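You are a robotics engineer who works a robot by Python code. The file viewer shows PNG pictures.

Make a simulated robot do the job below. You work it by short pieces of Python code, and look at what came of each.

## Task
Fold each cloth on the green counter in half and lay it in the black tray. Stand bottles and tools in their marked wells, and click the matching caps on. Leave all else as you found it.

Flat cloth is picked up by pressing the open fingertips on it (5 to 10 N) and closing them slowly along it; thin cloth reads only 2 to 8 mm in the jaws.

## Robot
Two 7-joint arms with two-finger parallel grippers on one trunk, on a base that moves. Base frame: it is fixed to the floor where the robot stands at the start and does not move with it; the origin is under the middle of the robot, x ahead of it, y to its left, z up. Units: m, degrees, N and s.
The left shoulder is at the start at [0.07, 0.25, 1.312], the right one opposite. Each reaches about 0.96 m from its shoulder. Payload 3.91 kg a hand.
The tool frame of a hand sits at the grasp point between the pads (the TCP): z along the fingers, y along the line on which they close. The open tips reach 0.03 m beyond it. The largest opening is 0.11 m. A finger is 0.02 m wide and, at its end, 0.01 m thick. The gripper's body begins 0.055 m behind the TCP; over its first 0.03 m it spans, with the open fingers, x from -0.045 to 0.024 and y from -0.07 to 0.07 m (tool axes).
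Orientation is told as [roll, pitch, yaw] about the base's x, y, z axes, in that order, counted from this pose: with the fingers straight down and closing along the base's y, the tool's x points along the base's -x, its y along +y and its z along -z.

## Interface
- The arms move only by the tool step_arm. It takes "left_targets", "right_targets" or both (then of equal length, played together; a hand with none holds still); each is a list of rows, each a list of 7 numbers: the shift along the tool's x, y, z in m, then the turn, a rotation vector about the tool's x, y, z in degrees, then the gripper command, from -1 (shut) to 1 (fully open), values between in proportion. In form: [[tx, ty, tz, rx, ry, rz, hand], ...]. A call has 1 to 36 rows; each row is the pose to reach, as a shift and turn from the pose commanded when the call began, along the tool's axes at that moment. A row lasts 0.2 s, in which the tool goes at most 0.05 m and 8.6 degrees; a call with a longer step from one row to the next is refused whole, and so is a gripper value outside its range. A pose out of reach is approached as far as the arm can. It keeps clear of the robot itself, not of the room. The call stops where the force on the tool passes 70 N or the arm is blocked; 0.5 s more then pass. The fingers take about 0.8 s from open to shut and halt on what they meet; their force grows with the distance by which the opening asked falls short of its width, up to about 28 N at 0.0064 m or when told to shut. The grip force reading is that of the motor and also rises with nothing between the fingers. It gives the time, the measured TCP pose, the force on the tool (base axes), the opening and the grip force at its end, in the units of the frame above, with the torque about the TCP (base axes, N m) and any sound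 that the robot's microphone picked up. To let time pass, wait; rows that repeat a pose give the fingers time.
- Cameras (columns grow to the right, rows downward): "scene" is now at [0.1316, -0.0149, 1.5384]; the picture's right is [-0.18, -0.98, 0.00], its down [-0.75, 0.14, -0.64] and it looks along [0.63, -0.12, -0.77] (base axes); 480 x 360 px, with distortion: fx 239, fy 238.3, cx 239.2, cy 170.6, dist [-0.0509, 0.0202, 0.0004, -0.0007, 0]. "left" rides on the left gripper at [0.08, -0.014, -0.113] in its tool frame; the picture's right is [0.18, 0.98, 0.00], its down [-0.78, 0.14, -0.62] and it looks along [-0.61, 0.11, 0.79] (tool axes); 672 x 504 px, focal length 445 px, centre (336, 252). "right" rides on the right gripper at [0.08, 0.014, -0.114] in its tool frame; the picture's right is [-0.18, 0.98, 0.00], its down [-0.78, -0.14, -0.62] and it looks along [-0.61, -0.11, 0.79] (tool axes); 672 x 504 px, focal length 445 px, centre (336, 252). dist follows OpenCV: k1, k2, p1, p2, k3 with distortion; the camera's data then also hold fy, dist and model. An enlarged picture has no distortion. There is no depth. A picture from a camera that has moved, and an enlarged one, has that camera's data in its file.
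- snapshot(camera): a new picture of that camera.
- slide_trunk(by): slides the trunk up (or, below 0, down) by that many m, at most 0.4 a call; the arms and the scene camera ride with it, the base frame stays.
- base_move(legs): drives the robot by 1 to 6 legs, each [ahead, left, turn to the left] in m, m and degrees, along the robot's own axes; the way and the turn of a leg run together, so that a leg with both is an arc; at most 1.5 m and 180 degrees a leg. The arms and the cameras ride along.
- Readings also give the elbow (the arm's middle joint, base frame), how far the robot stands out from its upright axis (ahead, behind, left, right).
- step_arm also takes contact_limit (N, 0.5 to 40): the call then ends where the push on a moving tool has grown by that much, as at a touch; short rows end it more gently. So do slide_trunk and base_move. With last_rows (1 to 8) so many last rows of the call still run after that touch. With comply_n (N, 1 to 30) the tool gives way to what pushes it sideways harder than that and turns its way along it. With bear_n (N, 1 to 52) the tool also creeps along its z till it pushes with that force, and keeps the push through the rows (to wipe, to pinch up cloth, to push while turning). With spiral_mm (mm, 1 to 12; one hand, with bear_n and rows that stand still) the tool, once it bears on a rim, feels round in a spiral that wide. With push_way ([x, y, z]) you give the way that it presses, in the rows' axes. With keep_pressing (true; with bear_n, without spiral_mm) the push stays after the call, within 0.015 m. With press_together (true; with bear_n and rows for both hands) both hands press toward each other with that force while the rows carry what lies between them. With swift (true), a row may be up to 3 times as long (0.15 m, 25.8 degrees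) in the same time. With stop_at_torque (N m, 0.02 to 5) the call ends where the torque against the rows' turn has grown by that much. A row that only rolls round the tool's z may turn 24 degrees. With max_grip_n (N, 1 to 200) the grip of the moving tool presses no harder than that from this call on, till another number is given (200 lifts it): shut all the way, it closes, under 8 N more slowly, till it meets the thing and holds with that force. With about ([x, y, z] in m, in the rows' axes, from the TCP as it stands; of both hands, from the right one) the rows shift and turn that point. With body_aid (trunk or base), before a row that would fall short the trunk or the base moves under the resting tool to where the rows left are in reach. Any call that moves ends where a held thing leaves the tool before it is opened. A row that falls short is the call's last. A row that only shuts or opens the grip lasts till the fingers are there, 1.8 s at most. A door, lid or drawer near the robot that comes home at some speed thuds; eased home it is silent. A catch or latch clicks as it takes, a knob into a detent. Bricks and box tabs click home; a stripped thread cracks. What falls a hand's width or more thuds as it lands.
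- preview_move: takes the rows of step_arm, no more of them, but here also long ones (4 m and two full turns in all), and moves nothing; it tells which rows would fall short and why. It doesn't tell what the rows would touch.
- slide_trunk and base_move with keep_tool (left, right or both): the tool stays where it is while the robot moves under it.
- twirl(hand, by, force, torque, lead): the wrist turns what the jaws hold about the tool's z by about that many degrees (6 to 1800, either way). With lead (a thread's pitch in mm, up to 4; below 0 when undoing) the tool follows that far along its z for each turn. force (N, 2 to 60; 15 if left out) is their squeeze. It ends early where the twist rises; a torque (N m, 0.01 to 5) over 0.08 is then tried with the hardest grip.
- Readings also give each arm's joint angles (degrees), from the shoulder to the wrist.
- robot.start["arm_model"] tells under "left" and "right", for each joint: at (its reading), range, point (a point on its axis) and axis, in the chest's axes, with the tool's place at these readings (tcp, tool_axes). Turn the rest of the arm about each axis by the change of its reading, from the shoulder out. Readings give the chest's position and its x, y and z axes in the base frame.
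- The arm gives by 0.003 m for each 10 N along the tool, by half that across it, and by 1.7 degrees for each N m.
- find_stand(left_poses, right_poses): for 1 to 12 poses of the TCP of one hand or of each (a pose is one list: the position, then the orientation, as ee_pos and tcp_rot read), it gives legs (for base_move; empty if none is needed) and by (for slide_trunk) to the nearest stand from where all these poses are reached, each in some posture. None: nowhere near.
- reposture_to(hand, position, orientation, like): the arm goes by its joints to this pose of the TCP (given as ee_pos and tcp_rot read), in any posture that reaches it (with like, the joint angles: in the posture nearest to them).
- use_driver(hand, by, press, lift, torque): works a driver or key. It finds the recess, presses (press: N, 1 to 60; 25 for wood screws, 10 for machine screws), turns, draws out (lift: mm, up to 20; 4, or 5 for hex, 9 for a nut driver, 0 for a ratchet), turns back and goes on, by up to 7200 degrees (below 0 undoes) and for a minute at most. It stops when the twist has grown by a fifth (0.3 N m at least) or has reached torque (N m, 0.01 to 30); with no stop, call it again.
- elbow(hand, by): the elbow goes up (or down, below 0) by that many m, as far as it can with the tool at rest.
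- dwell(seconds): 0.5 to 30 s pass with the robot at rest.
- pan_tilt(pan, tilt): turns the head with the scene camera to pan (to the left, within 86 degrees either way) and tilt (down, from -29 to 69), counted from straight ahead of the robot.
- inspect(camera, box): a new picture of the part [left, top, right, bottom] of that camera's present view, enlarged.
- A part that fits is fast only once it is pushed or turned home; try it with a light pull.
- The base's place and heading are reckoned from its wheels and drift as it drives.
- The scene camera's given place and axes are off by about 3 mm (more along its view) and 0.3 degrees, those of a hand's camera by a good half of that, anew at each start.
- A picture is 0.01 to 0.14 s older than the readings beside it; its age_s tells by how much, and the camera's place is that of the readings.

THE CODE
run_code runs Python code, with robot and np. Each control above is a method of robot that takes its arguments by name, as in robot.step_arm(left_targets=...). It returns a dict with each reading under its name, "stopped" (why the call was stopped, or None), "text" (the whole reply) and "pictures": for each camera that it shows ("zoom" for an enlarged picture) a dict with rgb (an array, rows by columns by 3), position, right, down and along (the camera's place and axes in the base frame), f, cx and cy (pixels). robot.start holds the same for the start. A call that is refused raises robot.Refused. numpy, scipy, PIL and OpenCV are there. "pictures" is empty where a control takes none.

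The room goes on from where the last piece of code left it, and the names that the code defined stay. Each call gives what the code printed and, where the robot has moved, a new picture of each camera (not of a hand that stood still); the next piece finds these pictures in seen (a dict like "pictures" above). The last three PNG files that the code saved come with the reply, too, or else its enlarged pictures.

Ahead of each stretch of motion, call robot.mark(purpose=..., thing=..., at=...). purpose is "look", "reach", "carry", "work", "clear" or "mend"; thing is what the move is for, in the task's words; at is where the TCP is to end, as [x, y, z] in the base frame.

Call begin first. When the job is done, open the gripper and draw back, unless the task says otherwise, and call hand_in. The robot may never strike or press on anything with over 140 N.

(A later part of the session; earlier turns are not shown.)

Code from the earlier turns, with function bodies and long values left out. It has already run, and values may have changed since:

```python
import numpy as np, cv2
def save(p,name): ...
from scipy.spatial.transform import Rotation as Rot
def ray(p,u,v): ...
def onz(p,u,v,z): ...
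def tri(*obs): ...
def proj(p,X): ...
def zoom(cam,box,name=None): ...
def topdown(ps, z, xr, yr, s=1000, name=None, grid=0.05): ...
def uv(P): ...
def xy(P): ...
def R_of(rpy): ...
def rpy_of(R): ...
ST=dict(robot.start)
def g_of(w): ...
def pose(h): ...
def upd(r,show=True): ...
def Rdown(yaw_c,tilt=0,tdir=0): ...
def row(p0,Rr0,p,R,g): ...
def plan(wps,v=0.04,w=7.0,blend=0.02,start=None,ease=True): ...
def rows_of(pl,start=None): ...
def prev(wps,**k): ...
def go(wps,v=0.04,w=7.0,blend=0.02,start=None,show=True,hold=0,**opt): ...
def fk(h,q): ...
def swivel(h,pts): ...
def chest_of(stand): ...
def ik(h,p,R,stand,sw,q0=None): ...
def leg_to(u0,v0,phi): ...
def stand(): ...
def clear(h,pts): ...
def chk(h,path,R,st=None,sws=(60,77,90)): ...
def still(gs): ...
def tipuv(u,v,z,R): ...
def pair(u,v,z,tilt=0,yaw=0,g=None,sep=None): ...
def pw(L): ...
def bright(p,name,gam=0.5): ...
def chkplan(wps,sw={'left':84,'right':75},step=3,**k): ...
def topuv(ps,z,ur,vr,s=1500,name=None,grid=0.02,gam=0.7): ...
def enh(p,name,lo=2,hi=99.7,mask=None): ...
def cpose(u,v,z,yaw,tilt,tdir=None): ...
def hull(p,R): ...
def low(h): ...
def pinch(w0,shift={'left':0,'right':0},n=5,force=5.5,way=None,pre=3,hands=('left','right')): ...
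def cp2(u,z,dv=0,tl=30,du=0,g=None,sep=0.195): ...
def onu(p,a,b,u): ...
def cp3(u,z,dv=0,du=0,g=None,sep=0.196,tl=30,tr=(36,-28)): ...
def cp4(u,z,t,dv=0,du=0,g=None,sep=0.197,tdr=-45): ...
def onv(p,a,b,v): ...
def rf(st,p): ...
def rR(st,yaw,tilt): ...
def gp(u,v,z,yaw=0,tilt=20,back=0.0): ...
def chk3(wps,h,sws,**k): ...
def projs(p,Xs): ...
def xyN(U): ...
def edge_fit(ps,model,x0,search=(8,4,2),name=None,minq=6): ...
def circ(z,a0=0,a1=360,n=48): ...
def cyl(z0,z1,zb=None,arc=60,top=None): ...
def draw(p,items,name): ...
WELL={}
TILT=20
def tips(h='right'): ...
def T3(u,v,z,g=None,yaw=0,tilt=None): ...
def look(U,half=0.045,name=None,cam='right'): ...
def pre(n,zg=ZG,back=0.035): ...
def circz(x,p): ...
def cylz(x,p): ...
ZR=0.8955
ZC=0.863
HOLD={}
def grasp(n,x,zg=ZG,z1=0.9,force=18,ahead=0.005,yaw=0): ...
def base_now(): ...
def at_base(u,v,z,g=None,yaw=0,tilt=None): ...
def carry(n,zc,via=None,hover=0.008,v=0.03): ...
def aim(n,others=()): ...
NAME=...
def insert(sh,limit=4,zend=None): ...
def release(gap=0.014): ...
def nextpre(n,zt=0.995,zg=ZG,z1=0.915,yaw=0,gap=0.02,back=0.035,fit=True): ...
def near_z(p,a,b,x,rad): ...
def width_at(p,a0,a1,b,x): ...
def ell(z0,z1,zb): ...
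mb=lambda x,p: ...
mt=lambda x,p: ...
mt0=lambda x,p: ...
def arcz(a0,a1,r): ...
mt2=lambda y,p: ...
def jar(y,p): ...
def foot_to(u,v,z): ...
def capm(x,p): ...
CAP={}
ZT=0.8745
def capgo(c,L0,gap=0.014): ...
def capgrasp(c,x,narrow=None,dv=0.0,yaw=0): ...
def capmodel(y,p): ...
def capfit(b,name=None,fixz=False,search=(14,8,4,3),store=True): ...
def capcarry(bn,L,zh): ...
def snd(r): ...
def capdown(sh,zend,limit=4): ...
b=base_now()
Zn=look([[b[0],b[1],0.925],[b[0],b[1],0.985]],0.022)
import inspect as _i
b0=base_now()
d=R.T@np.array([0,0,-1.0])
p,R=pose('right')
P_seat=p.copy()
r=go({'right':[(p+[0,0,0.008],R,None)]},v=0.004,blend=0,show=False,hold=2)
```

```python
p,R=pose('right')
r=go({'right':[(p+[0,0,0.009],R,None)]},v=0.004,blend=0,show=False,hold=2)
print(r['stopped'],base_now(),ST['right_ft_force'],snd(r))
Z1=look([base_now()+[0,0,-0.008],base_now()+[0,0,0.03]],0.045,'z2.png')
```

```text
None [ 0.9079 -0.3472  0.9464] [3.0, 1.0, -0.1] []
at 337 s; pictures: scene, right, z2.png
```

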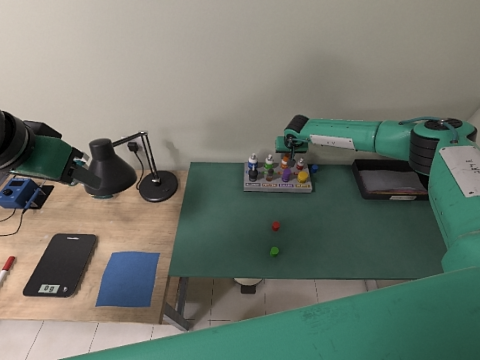

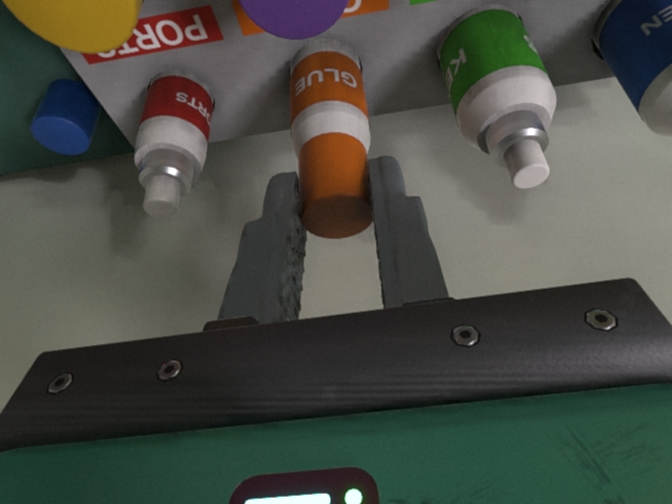

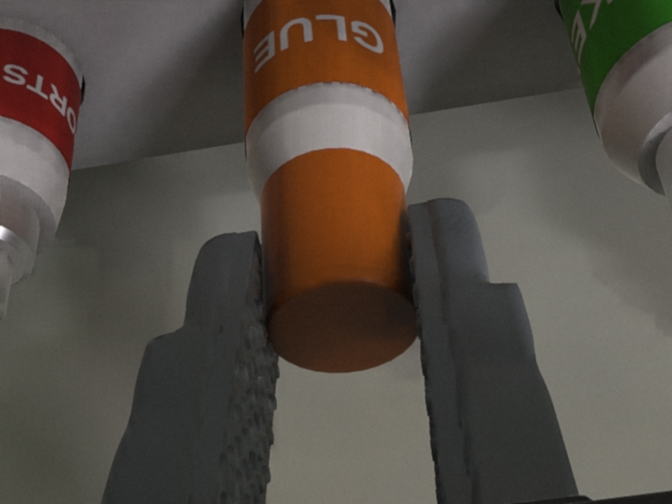

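```python
p,R=pose('right')
robot.mark(purpose='carry',thing='GLUE bottle: back down in its well',at=list(P_seat))
r=go({'right':[(P_seat+[0,0,-0.0005],R,None)]},v=0.003,blend=0,show=False,hold=1)
print(r['stopped'],base_now(),ST['right_ft_force'],snd(r))
NAME.setdefault('orange','orange cap')
r=release(0.012);print(r['stopped'],ST['right_width'],ST['right_ft_force'],snd(r))
CAP['blue']=np.array([0.9124,-0.477,0.0129,0.8915])
Z=look([[0.9124,-0.477,ZC],[0.9124,-0.477,0.895]],0.035);x,e,k=edge_fit([Z],capm,CAP['blue'],search=(30,16,8,4,3));print(x,e,k);draw(Z,[(capm,x)],'z0.png')
Z1=look([[0.908,-0.3467,0.90],[0.908,-0.3467,0.972]],0.04,'z2.png')
print(NAME)
```

```text
None [ 0.9084 -0.3462  0.9418] [2.5, 0.4, 0.1] []
None 0.0379 [1.5, 0.9, -0.1] []
[ 0.9151 -0.4791  0.0125  0.8962] 0.466080599280123 57
{'PORTS': 'PORTS bottle', 'KEYS': 'KEYS bottle', 'GLUE': 'GLUE bottle', 'SCREEN': 'SCREEN bottle', 'BLOWER': 'blower', 'BRUSH': 'brush', 'SWABS': 'swabs tube', 'PUTTY': 'putty jar', 'orange': 'orange cap', 'blue': 'blue cap', 'red': 'red cap', 'green': 'green cap'}
at 338 s; pictures: scene, right, z0.png, z2.png
```

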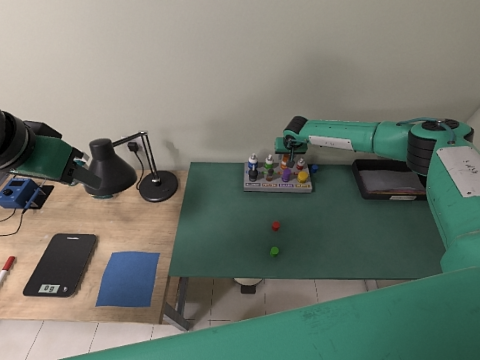

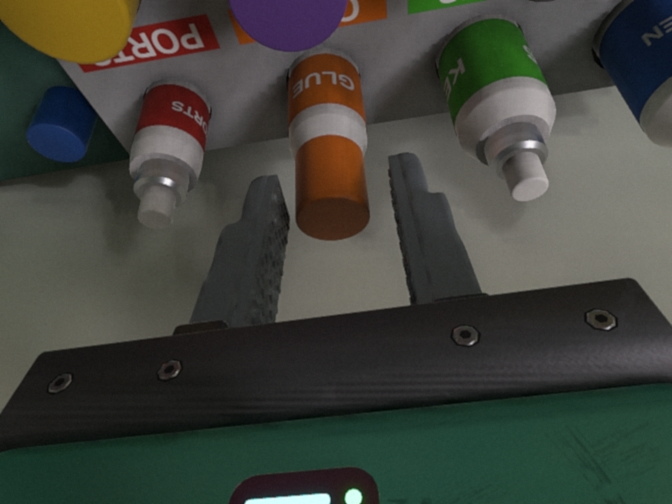

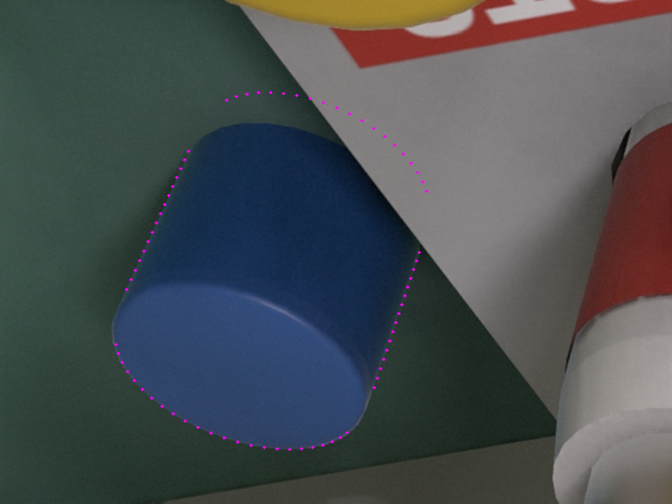

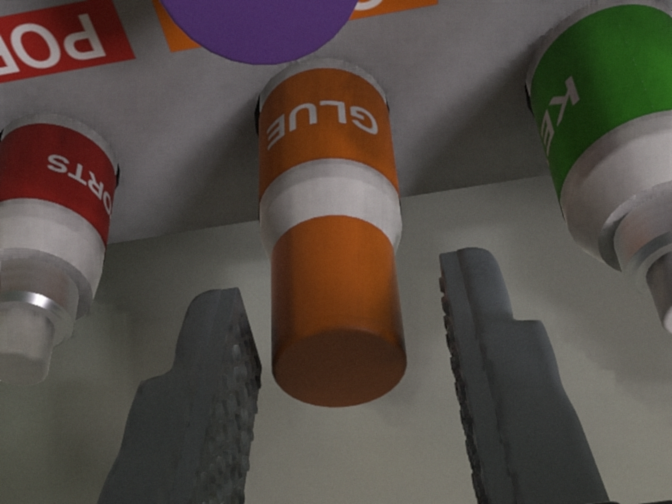

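```python
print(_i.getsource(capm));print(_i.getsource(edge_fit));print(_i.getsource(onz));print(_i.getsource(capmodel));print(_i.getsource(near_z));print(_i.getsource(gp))
Zb=Z
print('top ctr at .8915',onz(Zb,(242,366),0.8915),'base front',onz(Zb,(262,124),ZC))
print('rack edge',[onz(Zb,q,ZR) for q in[(240,5),(350,150),(420,245),(552,420)]])
```

```text
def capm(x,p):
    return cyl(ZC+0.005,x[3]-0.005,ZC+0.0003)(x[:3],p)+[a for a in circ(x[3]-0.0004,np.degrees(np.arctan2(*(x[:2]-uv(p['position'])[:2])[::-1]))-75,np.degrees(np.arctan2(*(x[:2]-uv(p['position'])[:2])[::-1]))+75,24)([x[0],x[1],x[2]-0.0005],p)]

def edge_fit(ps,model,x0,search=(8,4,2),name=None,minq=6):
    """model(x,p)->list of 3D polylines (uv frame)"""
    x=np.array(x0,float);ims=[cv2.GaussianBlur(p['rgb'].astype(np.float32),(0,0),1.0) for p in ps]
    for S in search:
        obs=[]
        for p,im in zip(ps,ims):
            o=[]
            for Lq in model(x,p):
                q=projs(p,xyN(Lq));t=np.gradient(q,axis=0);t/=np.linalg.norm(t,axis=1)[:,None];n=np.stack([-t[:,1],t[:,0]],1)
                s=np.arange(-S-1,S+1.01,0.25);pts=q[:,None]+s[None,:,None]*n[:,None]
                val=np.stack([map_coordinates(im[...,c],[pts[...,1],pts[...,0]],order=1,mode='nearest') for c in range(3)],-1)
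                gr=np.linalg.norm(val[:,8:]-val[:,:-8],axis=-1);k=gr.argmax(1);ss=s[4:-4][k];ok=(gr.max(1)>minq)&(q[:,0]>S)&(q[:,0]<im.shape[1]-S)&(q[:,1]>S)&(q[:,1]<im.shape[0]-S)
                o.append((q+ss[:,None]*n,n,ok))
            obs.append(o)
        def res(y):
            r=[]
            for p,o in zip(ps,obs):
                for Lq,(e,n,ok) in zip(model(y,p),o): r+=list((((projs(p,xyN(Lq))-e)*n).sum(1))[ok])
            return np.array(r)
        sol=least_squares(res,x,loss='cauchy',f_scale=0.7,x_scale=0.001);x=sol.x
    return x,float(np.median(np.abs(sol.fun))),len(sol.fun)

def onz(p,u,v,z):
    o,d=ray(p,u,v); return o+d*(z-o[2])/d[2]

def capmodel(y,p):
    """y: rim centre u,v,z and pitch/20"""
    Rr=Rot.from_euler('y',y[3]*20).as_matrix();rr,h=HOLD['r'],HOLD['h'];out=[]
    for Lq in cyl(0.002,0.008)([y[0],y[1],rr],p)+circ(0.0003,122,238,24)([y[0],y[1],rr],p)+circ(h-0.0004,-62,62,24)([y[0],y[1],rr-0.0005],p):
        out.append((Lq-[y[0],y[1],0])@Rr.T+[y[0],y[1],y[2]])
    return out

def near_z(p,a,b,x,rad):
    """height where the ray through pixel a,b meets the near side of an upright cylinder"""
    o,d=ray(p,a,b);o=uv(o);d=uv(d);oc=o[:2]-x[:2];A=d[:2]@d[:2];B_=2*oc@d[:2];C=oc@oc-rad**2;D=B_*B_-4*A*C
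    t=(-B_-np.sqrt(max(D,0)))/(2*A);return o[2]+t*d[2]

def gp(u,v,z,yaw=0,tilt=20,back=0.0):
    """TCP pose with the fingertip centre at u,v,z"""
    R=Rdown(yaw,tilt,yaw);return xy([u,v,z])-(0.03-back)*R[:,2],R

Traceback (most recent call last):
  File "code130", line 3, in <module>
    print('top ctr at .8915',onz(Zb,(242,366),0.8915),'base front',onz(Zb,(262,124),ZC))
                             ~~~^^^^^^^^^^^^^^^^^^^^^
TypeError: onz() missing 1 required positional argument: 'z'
at 338 s; pictures: none, as the robot has not moved
```

```python
print('top ctr at .8915',uv(onz(Zb,242,366,0.8915)),'base front',uv(onz(Zb,262,124,ZC)))
print('rack edge',[uv(onz(Zb,*q,ZR)) for q in[(240,5),(350,150),(420,245),(552,420)]])
def capm_b(x,p):
    az=np.degrees(np.arctan2(*(x[:2]-uv(p['position'])[:2])[::-1]))
    L=capm(x,p)
    out=[]
    for Lq in L:
        q=projs(p,xyN(Lq));out.append(Lq)
    return out
c=uv(onz(Zb,242,366,0.8915));x0=np.array([c[0],c[1],0.0129,0.8915])
x,e,k=edge_fit([Zb],capm,x0,search=(14,8,4,3));print(x,e,k);draw(Zb,[(capm,x)],'z0.png')
```

```text
top ctr at .8915 [ 0.9175 -0.4821  0.8915] base front [ 0.9068 -0.48    0.863 ]
rack edge [array([ 0.8752, -0.449 ,  0.8955]), array([ 0.8915, -0.4493,  0.8955]), array([ 0.9035, -0.4498,  0.8955]), array([ 0.9296, -0.4505,  0.8955])]
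[ 0.9188 -0.4833  0.0128  0.8915] 0.4734968039379943 68
at 338 s; pictures: z0.png
```

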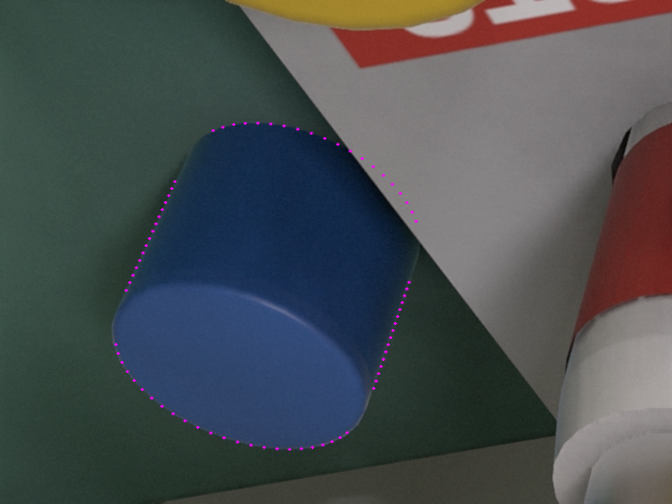

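```python
CAP['blue']=x.copy()
S=robot.snapshot(camera='right')['pictures']['right'];p,R=pose('right')
def ontool(pic,a,b,ax,val):
    o,d=ray(pic,a,b);o=R.T@(o-p);d=R.T@d;return o+d*(val-o[ax])/d[ax]
for q in[(43,351),(630,279),(0,425),(672,332)]: print(q,ontool(S,*q,2,-0.055),ontool(S,*q,0,0.024))
for q in[(443,252),(495,252),(513,320),(543,322),(600,500),(238,290),(192,300),(170,372),(140,385),(100,500)]: print(q,ontool(Z1,*q,0,0.01))
print(ST['right_width'])
Zp=look([[0.9063,-0.4129,0.93],[0.9063,-0.4129,0.96]],0.025,'z1.png')
```

```text
(43, 351) [ 0.0203 -0.0565 -0.055 ] [ 0.024  -0.0521 -0.0587]
(630, 279) [ 0.0192  0.0559 -0.055 ] [ 0.024   0.0526 -0.0596]
(0, 425) [-0.0026 -0.0823 -0.055 ] [ 0.024 -0.051 -0.074]
(672, 332) [ 0.0032  0.067  -0.055 ] [ 0.024   0.0526 -0.071 ]
(443, 252) [0.01   0.0206 0.0263]
(495, 252) [0.01   0.0298 0.0228]
(513, 320) [ 0.01    0.0291 -0.0014]
(543, 322) [ 0.01    0.0335 -0.0034]
(600, 500) [ 0.01    0.0322 -0.044 ]
(238, 290) [ 0.01   -0.019   0.0247]
(192, 300) [ 0.01   -0.028   0.0237]
(170, 372) [ 0.01   -0.0281 -0.001 ]
(140, 385) [ 0.01   -0.0328 -0.0035]
(100, 500) [ 0.01   -0.0329 -0.0314]
0.0379
at 338 s; pictures: z1.png
```

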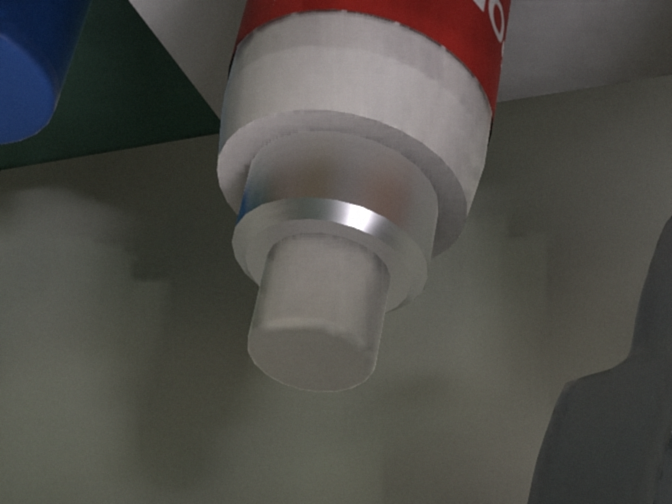

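```python
u,v,rr,_=CAP['blue'];a=np.radians(TILT);print(tips())
L0=[T3(0.901,-0.3465,0.988),T3(0.900,-0.40,0.992),T3(0.898,v+0.004,0.975),T3(0.902,v-0.001,0.935)]
prev({'right':L0+[T3(u+0.003,v,ZT)]},v=0.03)
x=capgo('blue',L0,gap=0.011)
```

```text
[ 0.9101 -0.3461  0.9527]
13 rows: every row is in reach
reach None [ 0.9098 -0.4843  0.9035] 0.0379 []
blue [ 0.9196 -0.4835  0.0129  0.8914] 0.24 76 moved [ 0.0009 -0.0003  0.0001 -0.0001]
at 341 s; pictures: scene, right, z0.png
```

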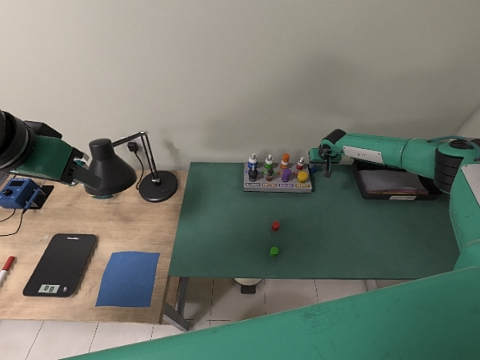

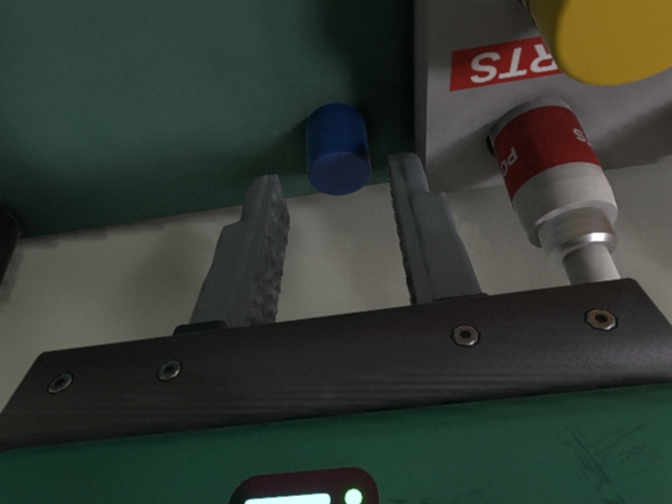

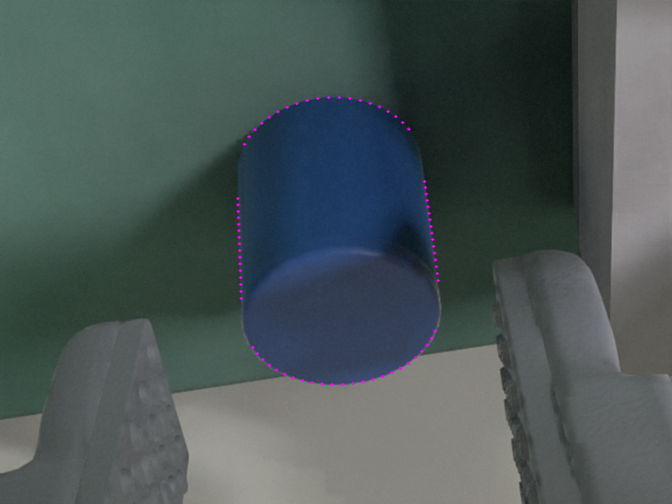

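```python
Z=look([[x[0],x[1],ZC],[x[0],x[1],0.895]],0.035)
e=uv(onz(Z,614,200,ZR));print('rack edge',e,'gap',e[1]-x[1])
assert e[1]-x[1]>0.031
y=capgrasp('blue',x,narrow=0.033,dv=-0.0005)
```

```text
rack edge [ 0.9026 -0.4498  0.8955] gap 0.033774795642815936
grip None 0.0243 28.1 [1.8, 1.2, -0.1] [ 0.923  -0.4829  0.8744] [0.5, -20.1, 11.6]
cap rim [ 0.9196 -0.4829  0.863 ] pitch 1.64 0.78 80
at 343 s; pictures: scene, right, z0.png
```

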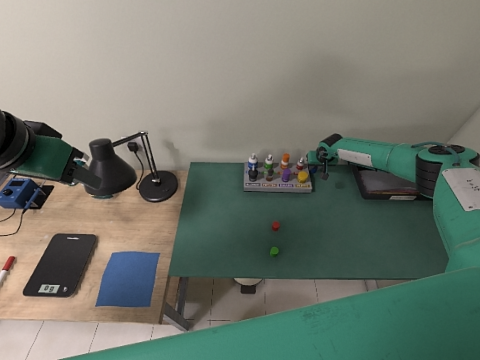

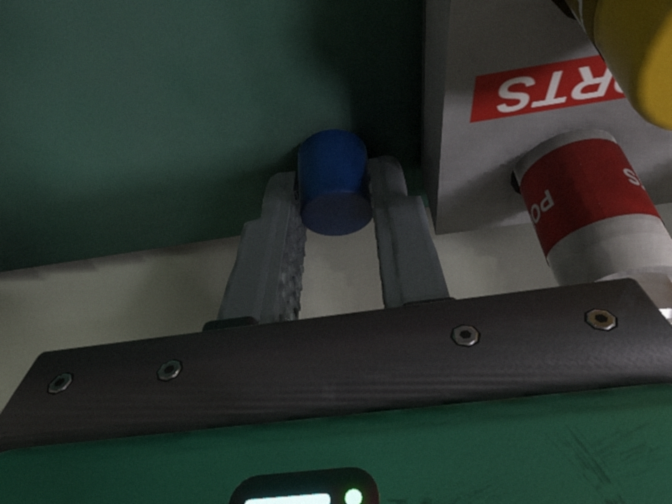

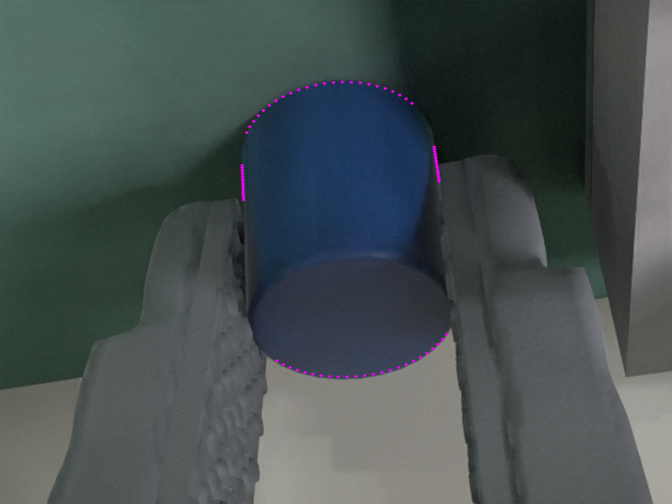

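```python
b=base_now()
L=[at_base(b[0]-0.002,b[1]-0.002,0.915),at_base(0.912,-0.480,0.985),at_base(0.9105,-0.42,1.003),at_base(0.9105,-0.25,1.004)]
prev({'right':L+[at_base(0.9107,-0.2157,0.992),at_base(0.9107,-0.2157,0.95)]},v=0.03)
r=capcarry('SCREEN',L,0.993)
y=capfit(base_now(),'z0.png',store=False)
Zn=look([[0.9107,-0.2157,0.945],[0.9107,-0.2157,0.995]],0.03,'z1.png')
```

```text
18 rows: every row is in reach
carry None 0.0243 28.2 [1.5, 0.2, -0.4] rim [ 0.911  -0.2155  0.9922] [-0.1, -20.0, 11.8]
cap rim [ 0.9108 -0.2149  0.9922] pitch -7.88 1.0 80
at 347 s; pictures: scene, right, z0.png, z1.png
```

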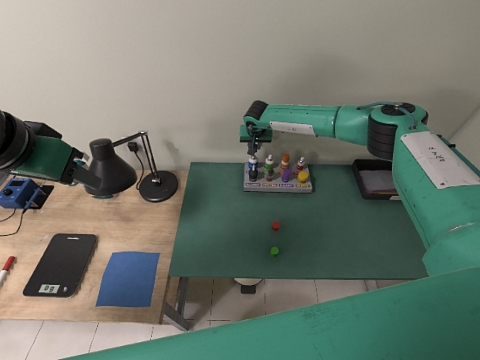

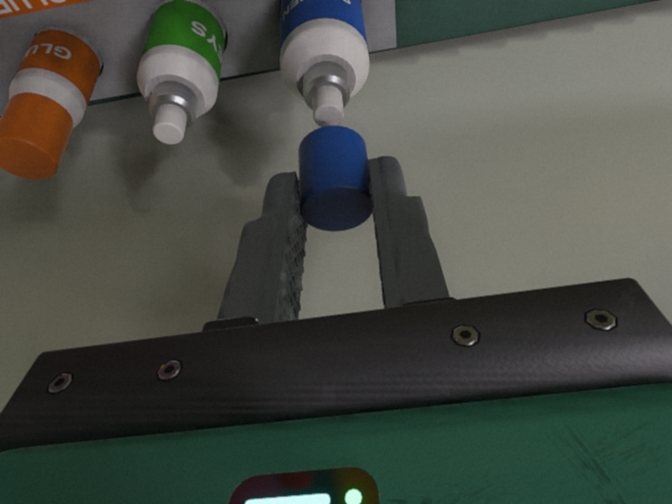

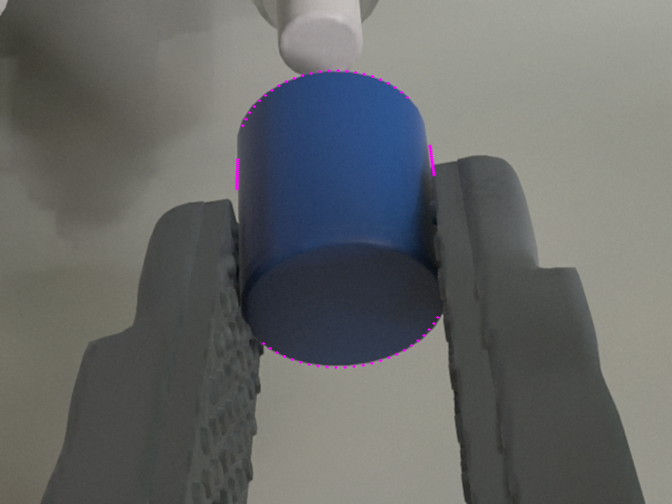

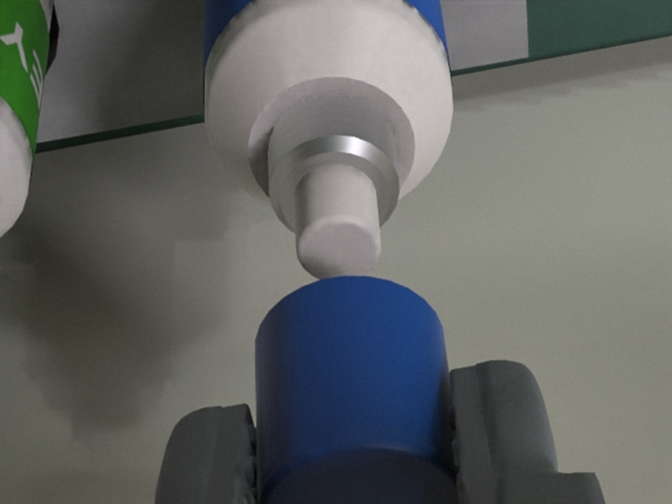

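```python
b=base_now()
for cam in('left','scene'):
    pic=robot.snapshot(camera=cam)['pictures'][cam];q=projs(pic,xyN(np.array([b])));print(cam,q)
    q=q[0];W,Hh=(672,504) if cam=='left' else (480,360)
    if 0<q[0]<W and 0<q[1]<Hh:
        w=84 if cam=='left' else 60
        l=int(np.clip(q[0]-w/2,0,W-w-1));t=int(np.clip(q[1]-w*3/8,0,Hh-w*0.75-1))
        globals()['Z_'+cam]=zoom(cam,[l,t,l+w,t+int(w*0.75)],'z_%s.png'%cam)
Zc=look([[b[0],b[1],b[2]-0.004],[b[0],b[1],b[2]+0.036]],0.026);bright(Zc,'z2.png',0.6)
```

```text
left [[138.0875 185.416 ]]
scene [[255.5501 148.5542]]
at 347 s; pictures: z_left.png, z_scene.png, z2.png
```

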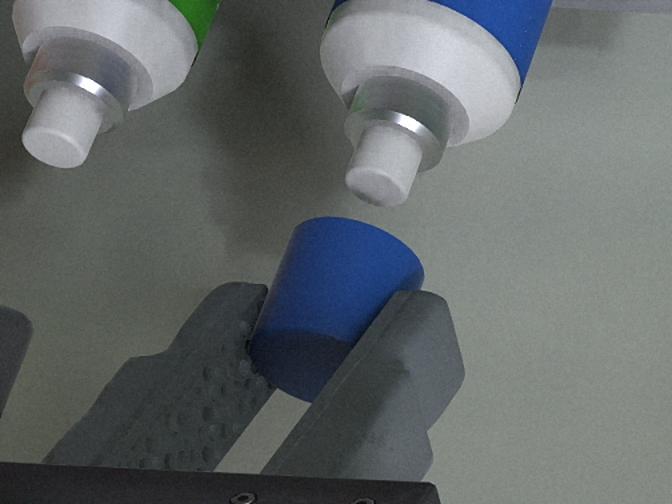

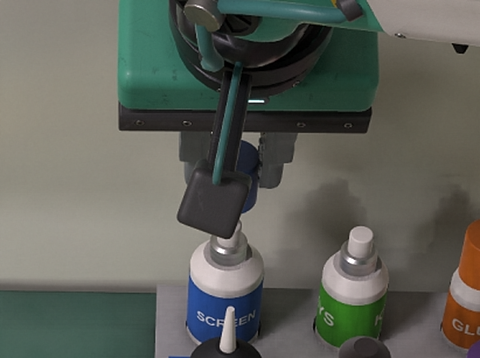

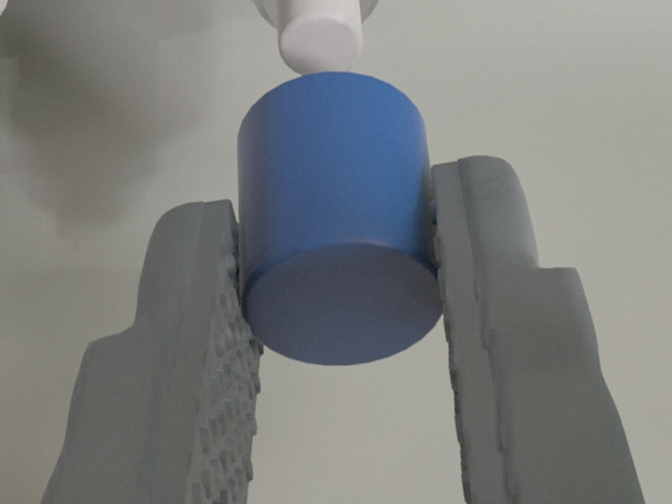

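```python
def azc(c,p):
    d=uv(p['position'])[:2]-np.array(c[:2]);return np.degrees(np.arctan2(d[1],d[0]))
def tiltpts(Ls,c,pitch,roll):
    Rr=Rot.from_rotvec([roll,pitch,0]).as_matrix();return [(Lq-[c[0],c[1],0])@Rr.T+np.array(c[:3]) for Lq in Ls]
def neckm(y,p,dims=None):
    """y: u,v,z shoulder; dims: r_sh,r_col,h_col,r_noz,h_noz"""
    d=dims if dims is not None else y[3:]
    az=azc(y,p);c=[y[0],y[1]]
    L=circ(0,az-70,az+70,20)(c+[d[0]],p)+circ(d[2],az-80,az+80,24)(c+[d[1]],p)+cyl(0.003,d[2]-0.001)(np.array(c+[d[1]]),p)+cyl(d[4]-0.007,d[4]-0.0015)(np.array(c+[d[3]]),p)+circ(d[4]-0.0005,az+180-75,az+180+75,16)(c+[d[3]-0.0004],p)
    return [Lq+[0,0,y[2]] for Lq in L]
print(uv(onz(Zn,339,250,0.976)),near_z(Zn,331,78,WELL['SCREEN'],0.0127),near_z(Zn,335,152,WELL['SCREEN'],0.0096),near_z(Zn,335,136,WELL['SCREEN'],0.0096))
y0=np.array([0.9107,-0.2157,0.956,0.0127,0.0096,0.0085,0.0053,0.020])
draw(Zn,[(neckm,y0)],'z0.png');draw(Z_left,[(neckm,y0)],'z1.png')
```

```text
[ 0.9067 -0.2149  0.976 ] 0.9498411671660442 0.9622826060781144 0.9587348672289837
at 347 s; pictures: z0.png, z1.png
```

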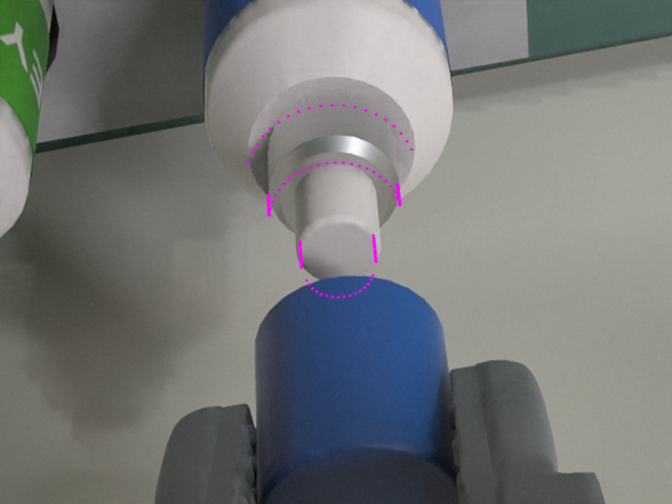

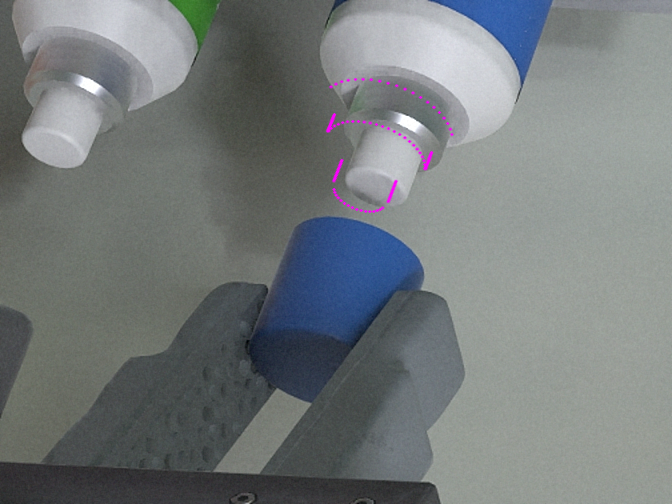

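```python
def shifted(pic,d):
    q=dict(pic);q['position']=np.array(pic['position'])+d[0]*np.array(pic['right'])+d[1]*np.array(pic['down']);return q
def neckm2(y,p,dims,top=True):
    L=neckm(y,p,dims);return L if top else L[:-1]
m=lambda w,p:neckm2([0.9107,w[0],w[1]],p,list(w[2:])+[0.0215],False)
w,e,k=edge_fit([Zn],m,[-0.2152,0.950,0.0130,0.0098,0.0088,0.006],search=(8,5,3));print(w,e,k)
ND=list(w[2:])+[0.0215];NK=np.array([0.9107,w[0],w[1]])
draw(Zn,[(lambda y,p:neckm(y,p,ND),NK)],'z0.png')
rt,dn=uv(np.array(Z_left['right'])),uv(np.array(Z_left['down']))
m=lambda w,p:neckm(NK-w[0]*rt-w[1]*dn,p,ND)
dL,e,k=edge_fit([Z_left],m,[-0.0025,0.0],search=(12,8,5,3));print(dL,e,k)
ZL=shifted(Z_left,dL);draw(ZL,[(lambda y,p:neckm(y,p,ND),NK)],'z1.png')
```

```text
[-0.2155  0.9496  0.0127  0.0097  0.009   0.0061] 0.26798637165488604 104
[-0.0017 -0.0019] 0.4042535201018173 123
at 347 s; pictures: z0.png, z1.png
```

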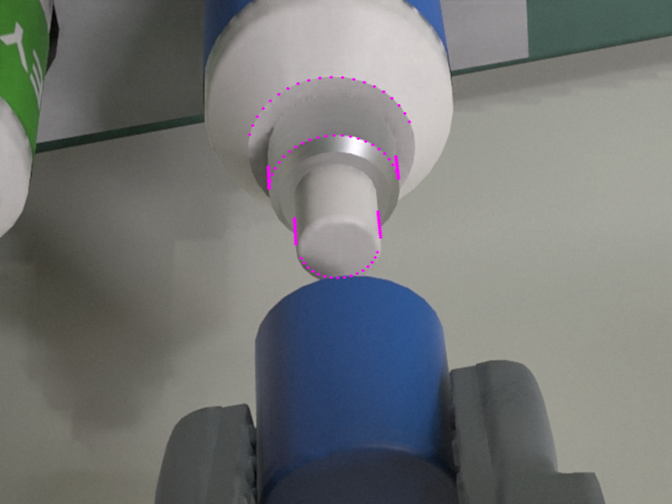

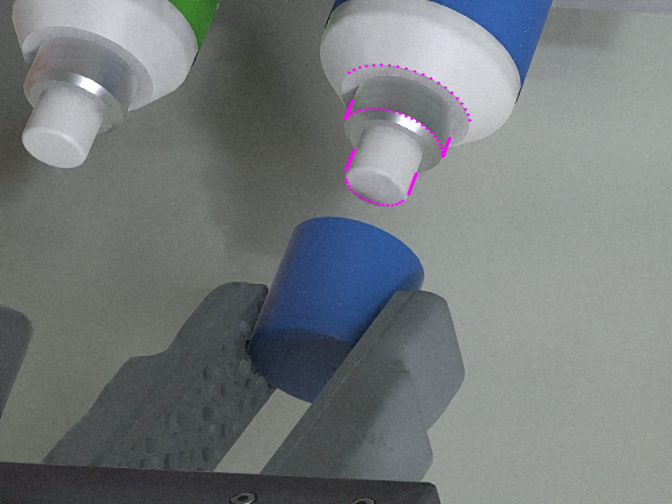

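```python
def capm2(y,p):
    rr,h=HOLD['r'],HOLD['h'];az=azc(y,p);c=[y[0],y[1]]
    far=np.linalg.norm(uv(p['position'])-y[:3])>0.35
    if far:
        s=cyl(0.003,0.023)(np.array(c+[rr]),p)
        L=circ(0.0001,az-75,az+75,30)(c+[rr],p)+[s[SIDE]]+circ(h-0.0004,az+180+ARC[0],az+180+ARC[1],12)(c+[rr-0.0004],p)
    else:
        L=circ(0.0001,az-72,az+72,30)(c+[rr],p)+cyl(0.002,0.009)(np.array(c+[rr]),p)+circ(h-0.0004,az+180-62,az+180+62,24)(c+[rr-0.0004],p)
    return tiltpts(L,y[:3],y[3]*20,y[4]*20)
b=base_now();y0=np.array([b[0]-0.001,b[1],b[2]-0.001,0,0])
for s_ in(0,1): print(s_,projs(ZL,xyN(cyl(0.003,0.023)(np.array([b[0],b[1],0.0129]),ZL)[s_]+[0,0,b[2]]))[[0,-1]])
az=azc(b,ZL)
for a_ in(-70,-30,0,30,70): print(a_,projs(ZL,xyN(circ(b[2]+0.028,az+180+a_,az+180+a_,1)([b[0],b[1],0.0125],ZL)[0])))
```

```text
0 [[273.0189 254.5232]
 [241.8359 333.6024]]
1 [[407.8268 304.3027]
 [379.1755 382.9066]]
-70 [[235.9049 368.0677]]
-30 [[259.271  395.6889]]
0 [[290.8488 411.7024]]
30 [[325.44   419.0237]]
70 [[361.0357 412.4704]]
at 347 s; pictures: none, as the robot has not moved
```

```python
SIDE=0;ARC=(-65,0)
y0=np.array([b[0]+0.003,b[1],b[2]-0.004,0,0])
y,e,k=edge_fit([Zc,ZL],capm2,y0,search=(14,8,4,3));print(y[:3],'pitch,roll',np.degrees(y[3:]*20),e,k,'rel neck',y[:3]-NK,'rel base_now',y[:3]-b)
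draw(Zc,[(capm2,y)],'z0.png');draw(ZL,[(capm2,y)],'z1.png')
y1,e,k=edge_fit([Zc],capm2,y,search=(6,4,3));print('right only',y1[:3],np.degrees(y1[3:]*20),e,k)
y1,e,k=edge_fit([Zc],lambda w,p:capm2(np.r_[w,0,0],p),y[:3],search=(6,4,3));print('right only, level',y1[:3],e,k)
```

```text
[ 0.9138 -0.2154  0.9873] pitch,roll [0.2903 0.5866] 0.714785569148024 133 rel neck [0.0031 0.0001 0.0377] rel base_now [ 0.0028  0.0001 -0.0049]
Traceback (most recent call last):
  File "code140", line 5, in <module>
    y1,e,k=edge_fit([Zc],capm2,y,search=(6,4,3));print('right only',y1[:3],np.degrees(y1[3:]*20),e,k)
           ~~~~~~~~^^^^^^^^^^^^^^^^^^^^^^^^^^^^^
  File "code86", line 28, in edge_fit
    sol=least_squares(res,x,loss='cauchy',f_scale=0.7,x_scale=0.001);x=sol.x
  File "code86", line 26, in res
    for Lq,(e,n,ok) in zip(model(y,p),o): r+=list((((projs(p,xyN(Lq))-e)*n).sum(1))[ok])
                                                     ~~~~~~~~~~~~~~~~^~
ValueError: operands could not be broadcast together with shapes (12,2) (16,2)
at 347 s; pictures: z0.png, z1.png
```

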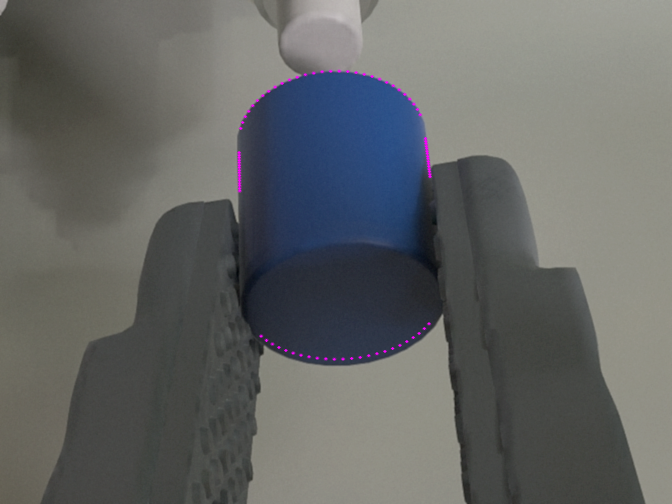

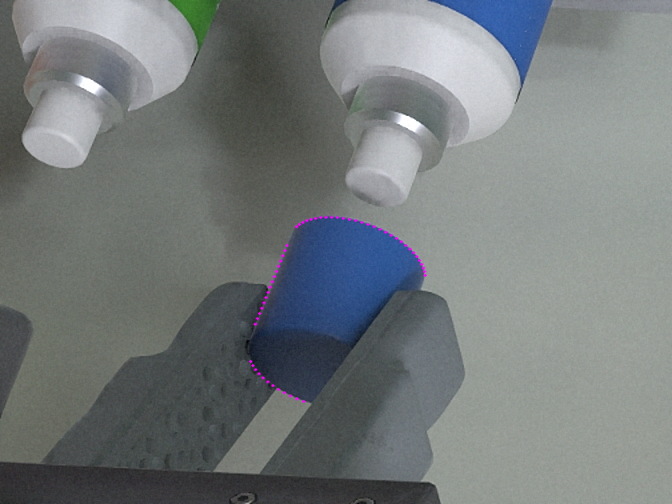

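```python
def capm2(y,p,far):
    rr,h=HOLD['r'],HOLD['h'];az=azc(y,p);c=[y[0],y[1]]
    if far:
        s=cyl(0.003,0.019)(np.array(c+[rr]),p)
        L=circ(0.0001,az-75,az+75,30)(c+[rr],p)+[s[SIDE]]+circ(h-0.0004,az+180+ARC[0],az+180+ARC[1],12)(c+[rr-0.0004],p)
    else:
        L=circ(0.0001,az-72,az+72,30)(c+[rr],p)+cyl(0.002,0.009)(np.array(c+[rr]),p)+circ(h-0.0004,az+180-62,az+180+62,24)(c+[rr-0.0004],p)
    return tiltpts(L,y[:3],y[3]*20,y[4]*20)
def jointm(X,p):
    cap,nk,dims,dl=X[:5],X[5:8],list(X[8:12])+[0.0215],X[12:14]
    tag=p['tag']
    if tag=='c': return capm2(cap,p,False)
    if tag=='n': return neckm(nk,p,dims)[:-1]
    rt,dn=uv(np.array(p['right'])),uv(np.array(p['down']));s=-dl[0]*rt-dl[1]*dn
    return [Lq+s for Lq in capm2(cap,p,True)+neckm(nk,p,dims)[:-1]]
Zc['tag']='c';Zn['tag']='n';Z_left['tag']='l'
rd=uv(ray(Zn,335,190)[1]);rd=rd/np.linalg.norm(rd)
for back in(0.002,0.005):
    X0=np.r_[y[:3]-back*rd,0,0,NK-back*rd,np.array(ND[:4])*(1-back/0.19),dL]
    s=-back*rd;rt,dn=uv(np.array(Z_left['right'])),uv(np.array(Z_left['down']));X0[12]+=s@rt;X0[13]+=s@dn
    X,e,k=edge_fit([Zc,Zn,Z_left],jointm,X0,search=(8,5,3,3))
    print('cap',X[:3],np.degrees(X[3:5]*20),'neck',X[5:8],'dims',X[8:12],'dL',X[12:],e,k,'rel',X[:3]-X[5:8],'vs base_now',X[:3]-b)
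draw(Zc,[(jointm,X)],'z0.png');draw(Z_left,[(jointm,X)],'z1.png')
```

```text
cap [ 0.9118 -0.2152  0.9898] [-0.2028 -0.0786] neck [ 0.9088 -0.2153  0.952 ] dims [0.0125 0.0095 0.0089 0.006 ] dL [-0.0029 -0.0012] 0.253715223956369 357 rel [0.003  0.0001 0.0378] vs base_now [ 0.0008  0.0002 -0.0024]
cap [ 0.9118 -0.2152  0.9898] [-0.1841 -0.1146] neck [ 0.9088 -0.2153  0.952 ] dims [0.0125 0.0095 0.0089 0.006 ] dL [-0.0029 -0.0012] 0.25534753908261315 357 rel [0.003  0.0001 0.0378] vs base_now [ 0.0008  0.0002 -0.0024]
at 347 s; pictures: z0.png, z1.png
```

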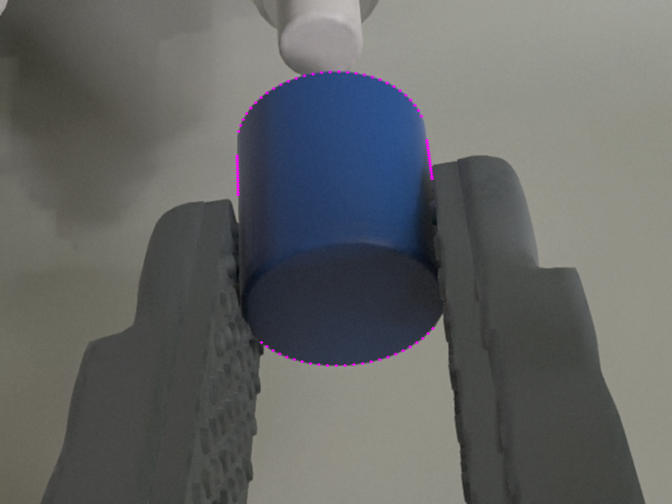

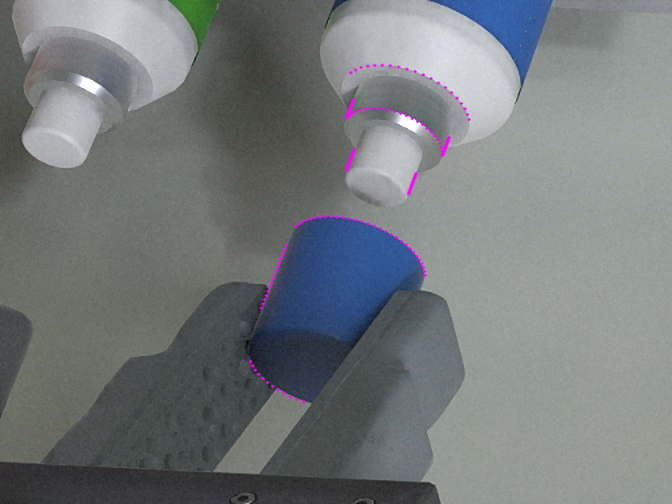

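```python
p,R=pose('right');HOLD['off']=R.T@(xy(X[:3])-p);XS=X.copy();print(base_now())
r=capdown([-0.0028,0.0],0.9495,limit=4)
b=base_now()
Zc=look([[b[0],b[1],b[2]-0.012],[b[0],b[1],b[2]+0.03]],0.03,'z0.png')
def leftzoom(b,name=None,dz=0.0):
    pic=robot.snapshot(camera='left')['pictures']['left'];q=projs(pic,xyN(np.array([b])+[0,0,dz]))[0];w=84
    l=int(np.clip(q[0]-w/2,0,672-w-1));t=int(np.clip(q[1]-w*3/8,0,504-w*0.75-1));Z=zoom('left',[l,t,l+w,t+int(w*0.75)],name);Z['tag']='l';return Z
Zl=leftzoom(b,'z1.png')
```

```text
[ 0.9118 -0.2152  0.9898]
down stopped in row 13 (right hand): the force on the tool changed by as much as was asked; the commanded pose now lies on the row's line, as far along as the tool got rim [ 0.9091 -0.2154  0.9535] F [1.7, 0.9, 1.0] T [-0.08, 0.18, -0.02] w 0.0243 []
at 351 s; pictures: scene, right, z0.png, z1.png
```

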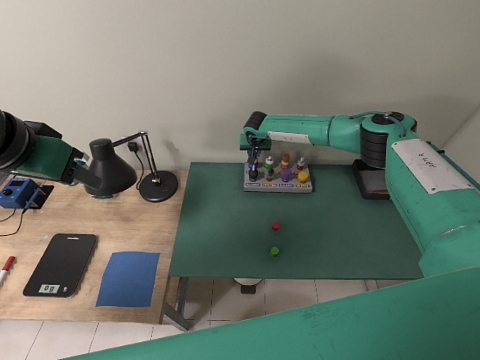

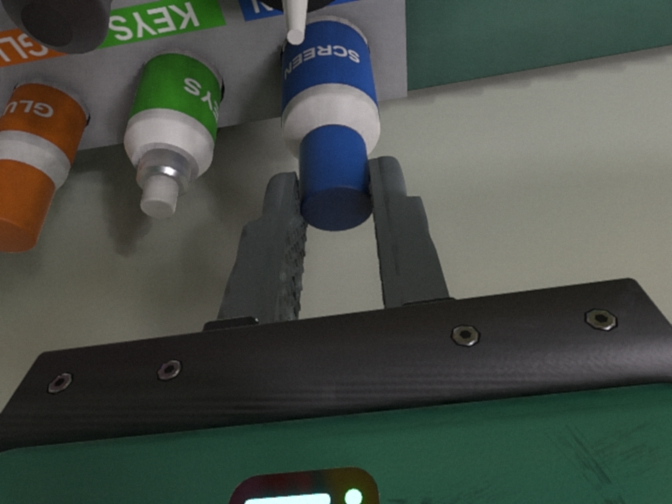

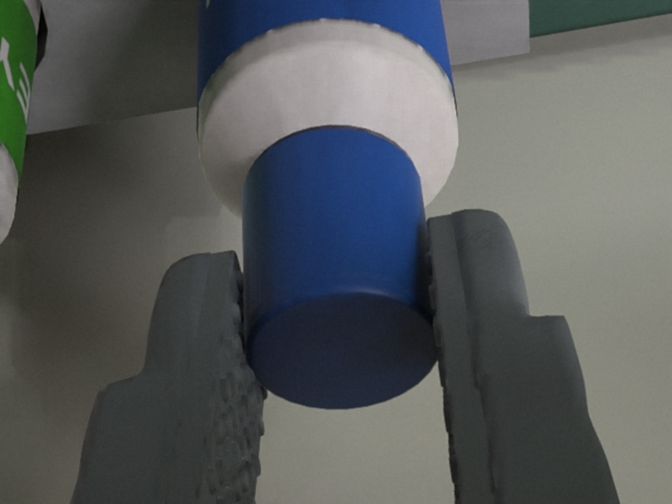

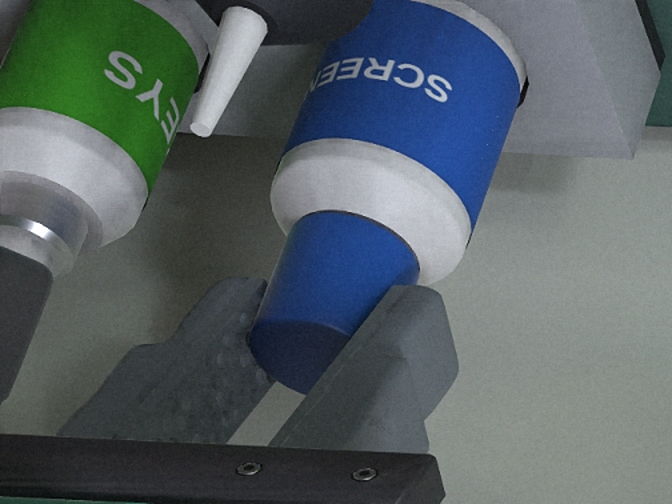

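```python
def cappress(bn,F=22):
    global P_seat
    p,R=pose('right');c=NAME[HOLD['n']]
    robot.mark(purpose='work',thing=c+': press home on the '+NAME[bn],at=list(p+[0,0,-0.002]))
    d=R.T@np.array([0,0,-1.0])
    r=robot.step_arm(right_targets=still([-1]*6),bear_n=F,push_way=[float(a) for a in d]);upd(r,False)
    print('press',r['stopped'],'rim',base_now(),'F',ST['right_ft_force'],snd(r));P_seat=pose('right')[0].copy();return r
def cappull():
    p,R=pose('right');b=base_now()
    global ZP0,ZP1
    ZP0=look([b+[0,0,-0.02],b+[0,0,0.03]],0.045,'z0.png')
    robot.mark(purpose='work',thing=NAME[HOLD['n']]+': light pull to check',at=list(p+[0,0,0.005]))
    r=go({'right':[(p+[0,0,0.0175],R,None)]},v=0.005,blend=0,show=False,hold=1)
    print('pull',r['stopped'],'rim',base_now(),'F',ST['right_ft_force'],snd(r));b=base_now()
    ZP1=look([b+[0,0,-0.02],b+[0,0,0.03]],0.045,'z1.png');return r
r=cappress('SCREEN')
if any('snap' in l for l in snd(r)): cappull()
```

```text
press None rim [ 0.9101 -0.215   0.9519] F [1.5, -0.8, 23.2] ['heard: snap']
pull None rim [ 0.9096 -0.2152  0.9578] F [2.7, 1.5, -1.0] []
at 353 s; pictures: scene, right, z0.png, z1.png
```

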